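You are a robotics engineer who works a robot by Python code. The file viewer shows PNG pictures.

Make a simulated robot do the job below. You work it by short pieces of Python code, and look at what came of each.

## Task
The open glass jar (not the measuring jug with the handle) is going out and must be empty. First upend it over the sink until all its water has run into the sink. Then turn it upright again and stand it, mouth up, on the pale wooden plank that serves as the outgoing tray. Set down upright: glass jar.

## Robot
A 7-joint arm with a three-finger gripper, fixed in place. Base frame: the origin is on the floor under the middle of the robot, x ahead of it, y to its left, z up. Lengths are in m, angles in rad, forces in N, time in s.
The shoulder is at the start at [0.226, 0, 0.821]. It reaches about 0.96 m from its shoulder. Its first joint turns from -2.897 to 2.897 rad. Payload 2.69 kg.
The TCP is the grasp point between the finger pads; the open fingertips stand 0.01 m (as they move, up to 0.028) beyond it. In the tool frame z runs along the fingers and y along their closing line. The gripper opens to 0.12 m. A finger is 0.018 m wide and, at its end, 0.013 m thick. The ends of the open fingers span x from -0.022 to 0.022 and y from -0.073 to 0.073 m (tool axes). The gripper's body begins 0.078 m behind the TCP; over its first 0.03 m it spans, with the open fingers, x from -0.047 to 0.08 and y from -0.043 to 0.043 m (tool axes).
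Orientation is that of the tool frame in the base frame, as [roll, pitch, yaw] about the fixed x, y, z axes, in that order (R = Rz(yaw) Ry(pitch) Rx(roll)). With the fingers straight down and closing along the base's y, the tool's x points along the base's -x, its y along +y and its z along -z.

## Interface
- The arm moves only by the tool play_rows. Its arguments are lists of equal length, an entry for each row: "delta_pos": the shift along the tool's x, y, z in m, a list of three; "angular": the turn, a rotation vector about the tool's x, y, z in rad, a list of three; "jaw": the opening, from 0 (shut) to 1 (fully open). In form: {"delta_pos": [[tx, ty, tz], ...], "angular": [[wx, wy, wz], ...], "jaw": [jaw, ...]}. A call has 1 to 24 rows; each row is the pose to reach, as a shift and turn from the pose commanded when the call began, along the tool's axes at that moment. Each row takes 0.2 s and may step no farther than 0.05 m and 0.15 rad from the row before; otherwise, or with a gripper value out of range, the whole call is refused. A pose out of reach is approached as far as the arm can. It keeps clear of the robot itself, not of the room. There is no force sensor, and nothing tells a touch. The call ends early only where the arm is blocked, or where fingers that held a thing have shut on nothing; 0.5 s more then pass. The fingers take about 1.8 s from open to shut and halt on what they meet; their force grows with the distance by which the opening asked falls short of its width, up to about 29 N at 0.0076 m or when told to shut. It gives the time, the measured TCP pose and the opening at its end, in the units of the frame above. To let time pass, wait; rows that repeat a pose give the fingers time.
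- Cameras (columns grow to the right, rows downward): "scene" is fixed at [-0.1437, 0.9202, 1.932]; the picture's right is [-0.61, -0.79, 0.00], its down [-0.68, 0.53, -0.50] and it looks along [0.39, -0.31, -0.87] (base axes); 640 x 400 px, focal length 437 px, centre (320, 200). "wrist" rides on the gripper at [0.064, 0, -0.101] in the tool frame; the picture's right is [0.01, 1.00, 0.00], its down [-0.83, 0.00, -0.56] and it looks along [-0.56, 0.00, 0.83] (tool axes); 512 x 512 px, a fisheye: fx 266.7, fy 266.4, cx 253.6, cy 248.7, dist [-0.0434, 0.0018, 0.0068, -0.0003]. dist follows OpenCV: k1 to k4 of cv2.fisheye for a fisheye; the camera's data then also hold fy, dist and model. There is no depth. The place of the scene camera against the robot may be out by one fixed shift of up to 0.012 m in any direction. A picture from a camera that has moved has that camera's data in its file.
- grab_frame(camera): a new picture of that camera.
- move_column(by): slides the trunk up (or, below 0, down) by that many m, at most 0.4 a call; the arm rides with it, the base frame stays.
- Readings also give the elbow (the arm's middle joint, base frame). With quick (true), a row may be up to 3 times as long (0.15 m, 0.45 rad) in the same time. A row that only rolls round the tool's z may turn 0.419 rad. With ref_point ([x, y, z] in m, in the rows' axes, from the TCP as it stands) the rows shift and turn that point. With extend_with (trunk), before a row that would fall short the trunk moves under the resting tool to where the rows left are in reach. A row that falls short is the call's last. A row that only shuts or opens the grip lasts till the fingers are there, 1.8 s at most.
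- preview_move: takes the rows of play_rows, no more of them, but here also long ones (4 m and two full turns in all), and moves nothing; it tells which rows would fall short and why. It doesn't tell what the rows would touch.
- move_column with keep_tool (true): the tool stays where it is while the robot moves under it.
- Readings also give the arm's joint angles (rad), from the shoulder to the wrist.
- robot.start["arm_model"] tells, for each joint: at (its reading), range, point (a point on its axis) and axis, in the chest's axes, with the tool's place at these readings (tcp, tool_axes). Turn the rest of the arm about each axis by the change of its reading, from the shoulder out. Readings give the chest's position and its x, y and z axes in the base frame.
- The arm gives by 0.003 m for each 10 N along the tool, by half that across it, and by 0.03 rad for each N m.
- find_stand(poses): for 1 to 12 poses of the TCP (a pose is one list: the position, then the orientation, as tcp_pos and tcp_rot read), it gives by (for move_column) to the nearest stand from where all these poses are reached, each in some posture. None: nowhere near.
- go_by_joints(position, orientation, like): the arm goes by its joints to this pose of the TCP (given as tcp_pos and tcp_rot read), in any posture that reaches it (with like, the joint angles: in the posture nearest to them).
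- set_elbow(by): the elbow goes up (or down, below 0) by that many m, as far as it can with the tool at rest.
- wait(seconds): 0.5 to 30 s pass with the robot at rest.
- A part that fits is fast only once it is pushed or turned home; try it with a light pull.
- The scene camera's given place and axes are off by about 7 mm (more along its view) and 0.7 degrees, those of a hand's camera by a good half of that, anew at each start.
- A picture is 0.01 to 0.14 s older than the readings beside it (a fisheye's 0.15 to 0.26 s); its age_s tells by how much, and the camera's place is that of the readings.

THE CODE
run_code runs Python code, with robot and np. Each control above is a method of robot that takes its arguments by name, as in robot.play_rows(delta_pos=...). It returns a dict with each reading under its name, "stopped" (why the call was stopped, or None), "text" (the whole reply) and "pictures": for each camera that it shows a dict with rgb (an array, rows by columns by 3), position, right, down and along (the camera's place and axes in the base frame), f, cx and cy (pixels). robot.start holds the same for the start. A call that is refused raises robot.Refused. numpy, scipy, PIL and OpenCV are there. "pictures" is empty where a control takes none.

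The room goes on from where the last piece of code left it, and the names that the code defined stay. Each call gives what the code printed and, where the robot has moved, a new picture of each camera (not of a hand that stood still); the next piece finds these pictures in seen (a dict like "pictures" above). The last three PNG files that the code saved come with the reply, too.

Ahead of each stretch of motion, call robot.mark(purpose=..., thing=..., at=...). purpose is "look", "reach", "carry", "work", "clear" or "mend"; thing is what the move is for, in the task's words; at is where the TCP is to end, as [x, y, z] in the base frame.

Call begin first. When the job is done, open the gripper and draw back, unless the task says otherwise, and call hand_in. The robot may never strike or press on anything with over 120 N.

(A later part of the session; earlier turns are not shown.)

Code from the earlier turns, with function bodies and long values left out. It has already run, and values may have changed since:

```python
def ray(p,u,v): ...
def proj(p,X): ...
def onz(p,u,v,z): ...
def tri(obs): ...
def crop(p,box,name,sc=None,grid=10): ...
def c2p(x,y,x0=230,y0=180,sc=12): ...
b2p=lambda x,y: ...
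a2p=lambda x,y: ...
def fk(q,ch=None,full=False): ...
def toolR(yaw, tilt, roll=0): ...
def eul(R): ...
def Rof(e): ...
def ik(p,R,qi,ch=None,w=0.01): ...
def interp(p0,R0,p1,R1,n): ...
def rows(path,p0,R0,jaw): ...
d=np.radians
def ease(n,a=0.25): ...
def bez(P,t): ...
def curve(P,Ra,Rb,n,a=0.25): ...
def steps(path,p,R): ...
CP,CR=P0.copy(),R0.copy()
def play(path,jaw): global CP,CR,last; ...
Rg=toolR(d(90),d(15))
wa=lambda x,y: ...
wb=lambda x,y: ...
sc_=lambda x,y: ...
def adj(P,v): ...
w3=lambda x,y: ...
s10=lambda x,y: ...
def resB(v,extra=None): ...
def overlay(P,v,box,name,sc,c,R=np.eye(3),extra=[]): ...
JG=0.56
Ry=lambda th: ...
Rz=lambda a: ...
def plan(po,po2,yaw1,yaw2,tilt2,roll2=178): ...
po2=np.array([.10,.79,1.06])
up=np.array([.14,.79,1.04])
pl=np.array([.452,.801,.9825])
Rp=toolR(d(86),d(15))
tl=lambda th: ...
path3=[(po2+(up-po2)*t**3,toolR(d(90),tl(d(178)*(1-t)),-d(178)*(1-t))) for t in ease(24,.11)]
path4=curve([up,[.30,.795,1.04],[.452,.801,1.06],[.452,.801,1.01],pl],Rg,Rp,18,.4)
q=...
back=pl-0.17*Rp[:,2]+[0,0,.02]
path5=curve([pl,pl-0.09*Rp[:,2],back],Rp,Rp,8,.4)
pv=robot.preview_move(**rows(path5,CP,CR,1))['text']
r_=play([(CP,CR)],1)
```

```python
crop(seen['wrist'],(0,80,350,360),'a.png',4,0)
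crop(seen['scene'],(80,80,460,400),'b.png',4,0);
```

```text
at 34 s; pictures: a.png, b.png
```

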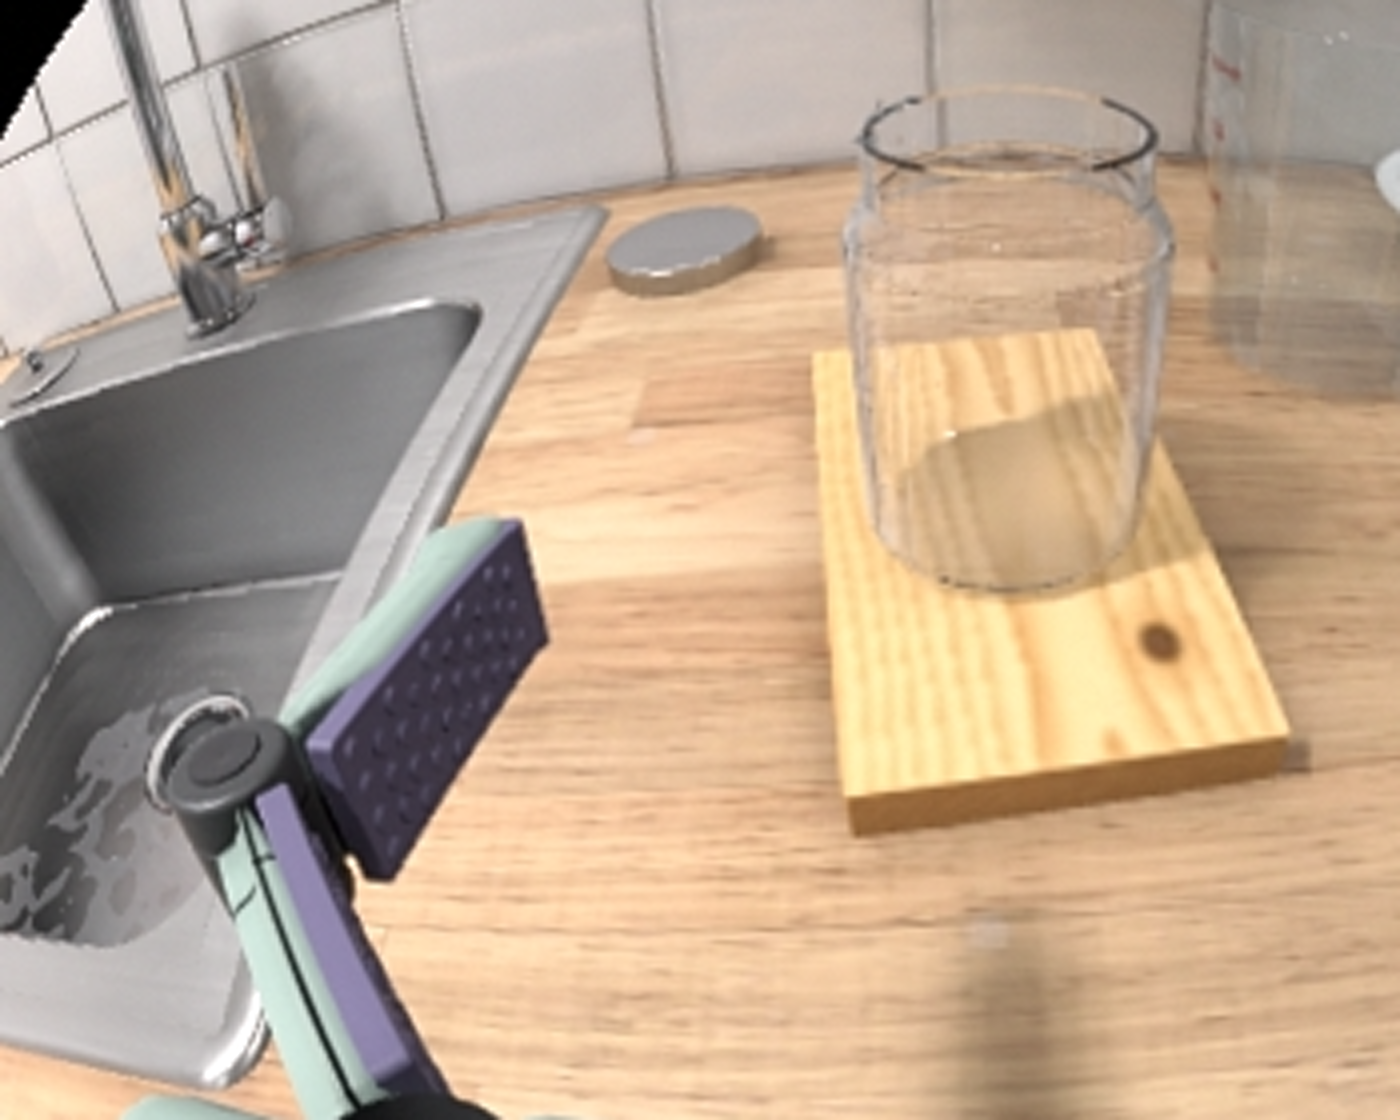

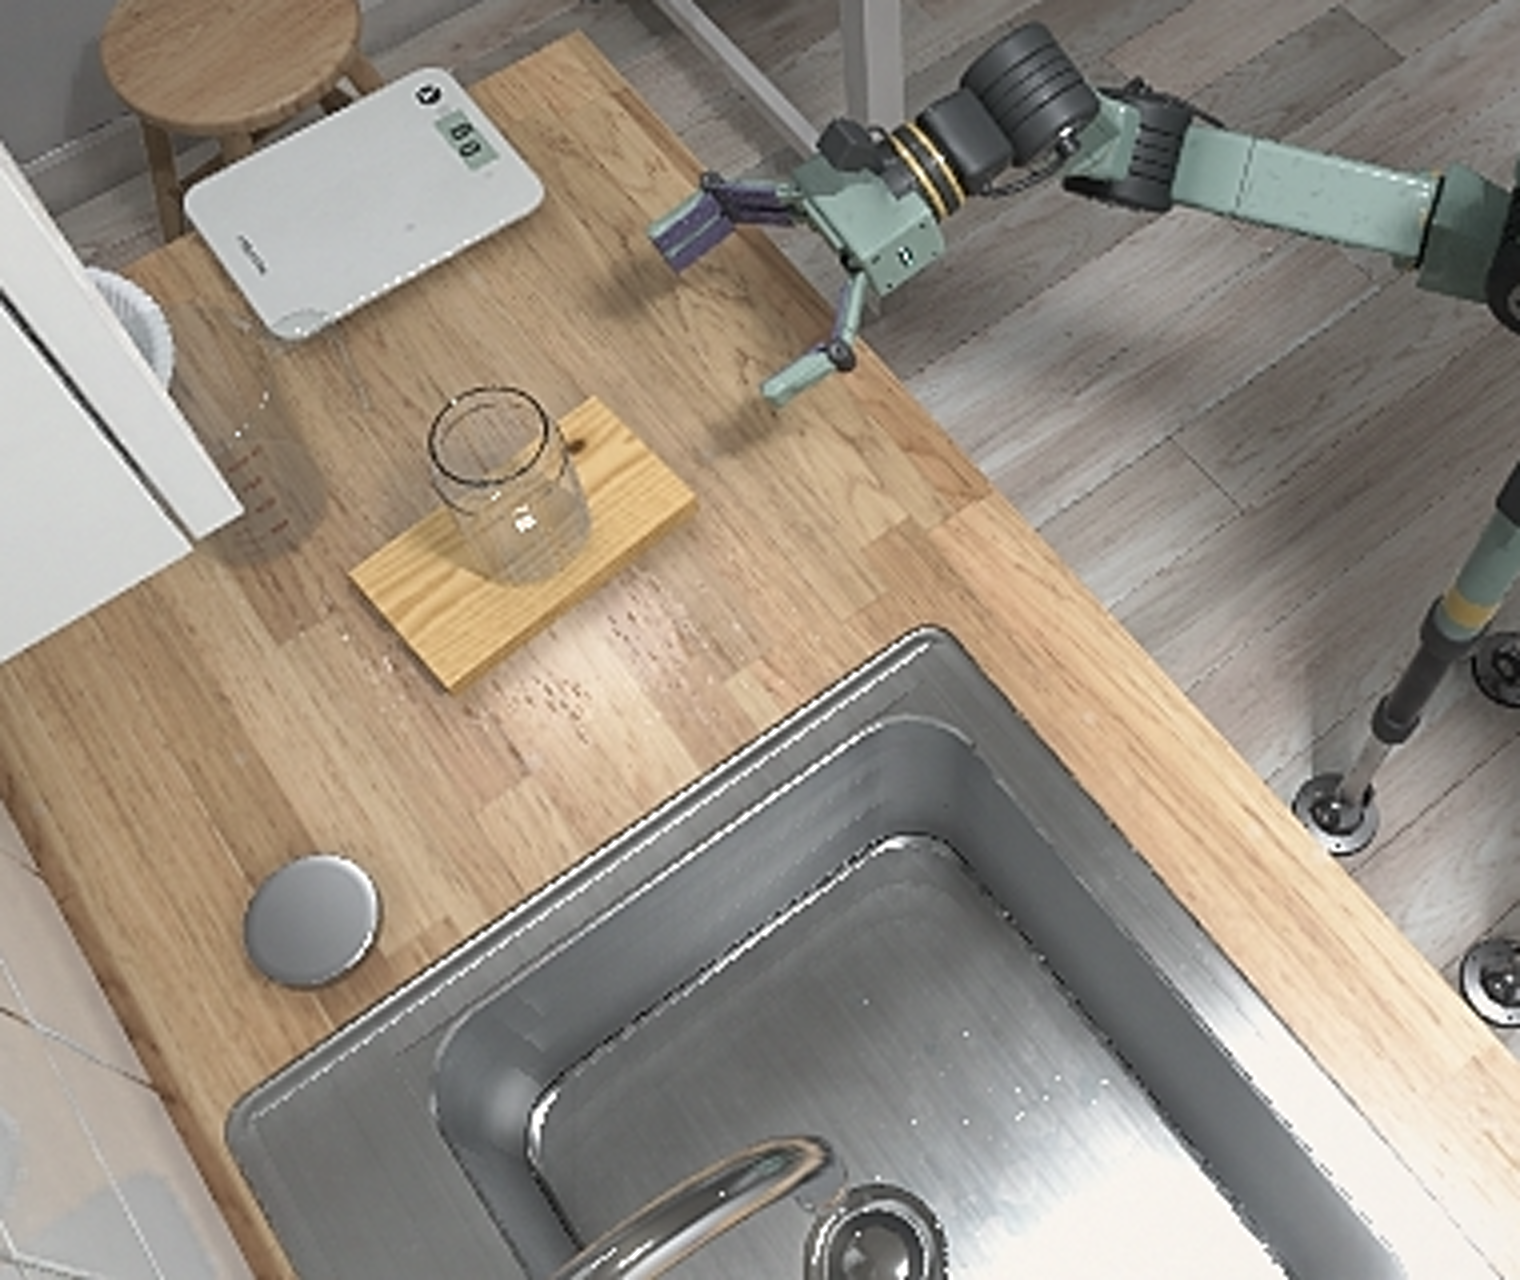

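Request:
hand_in()

```text
Handed in.
```

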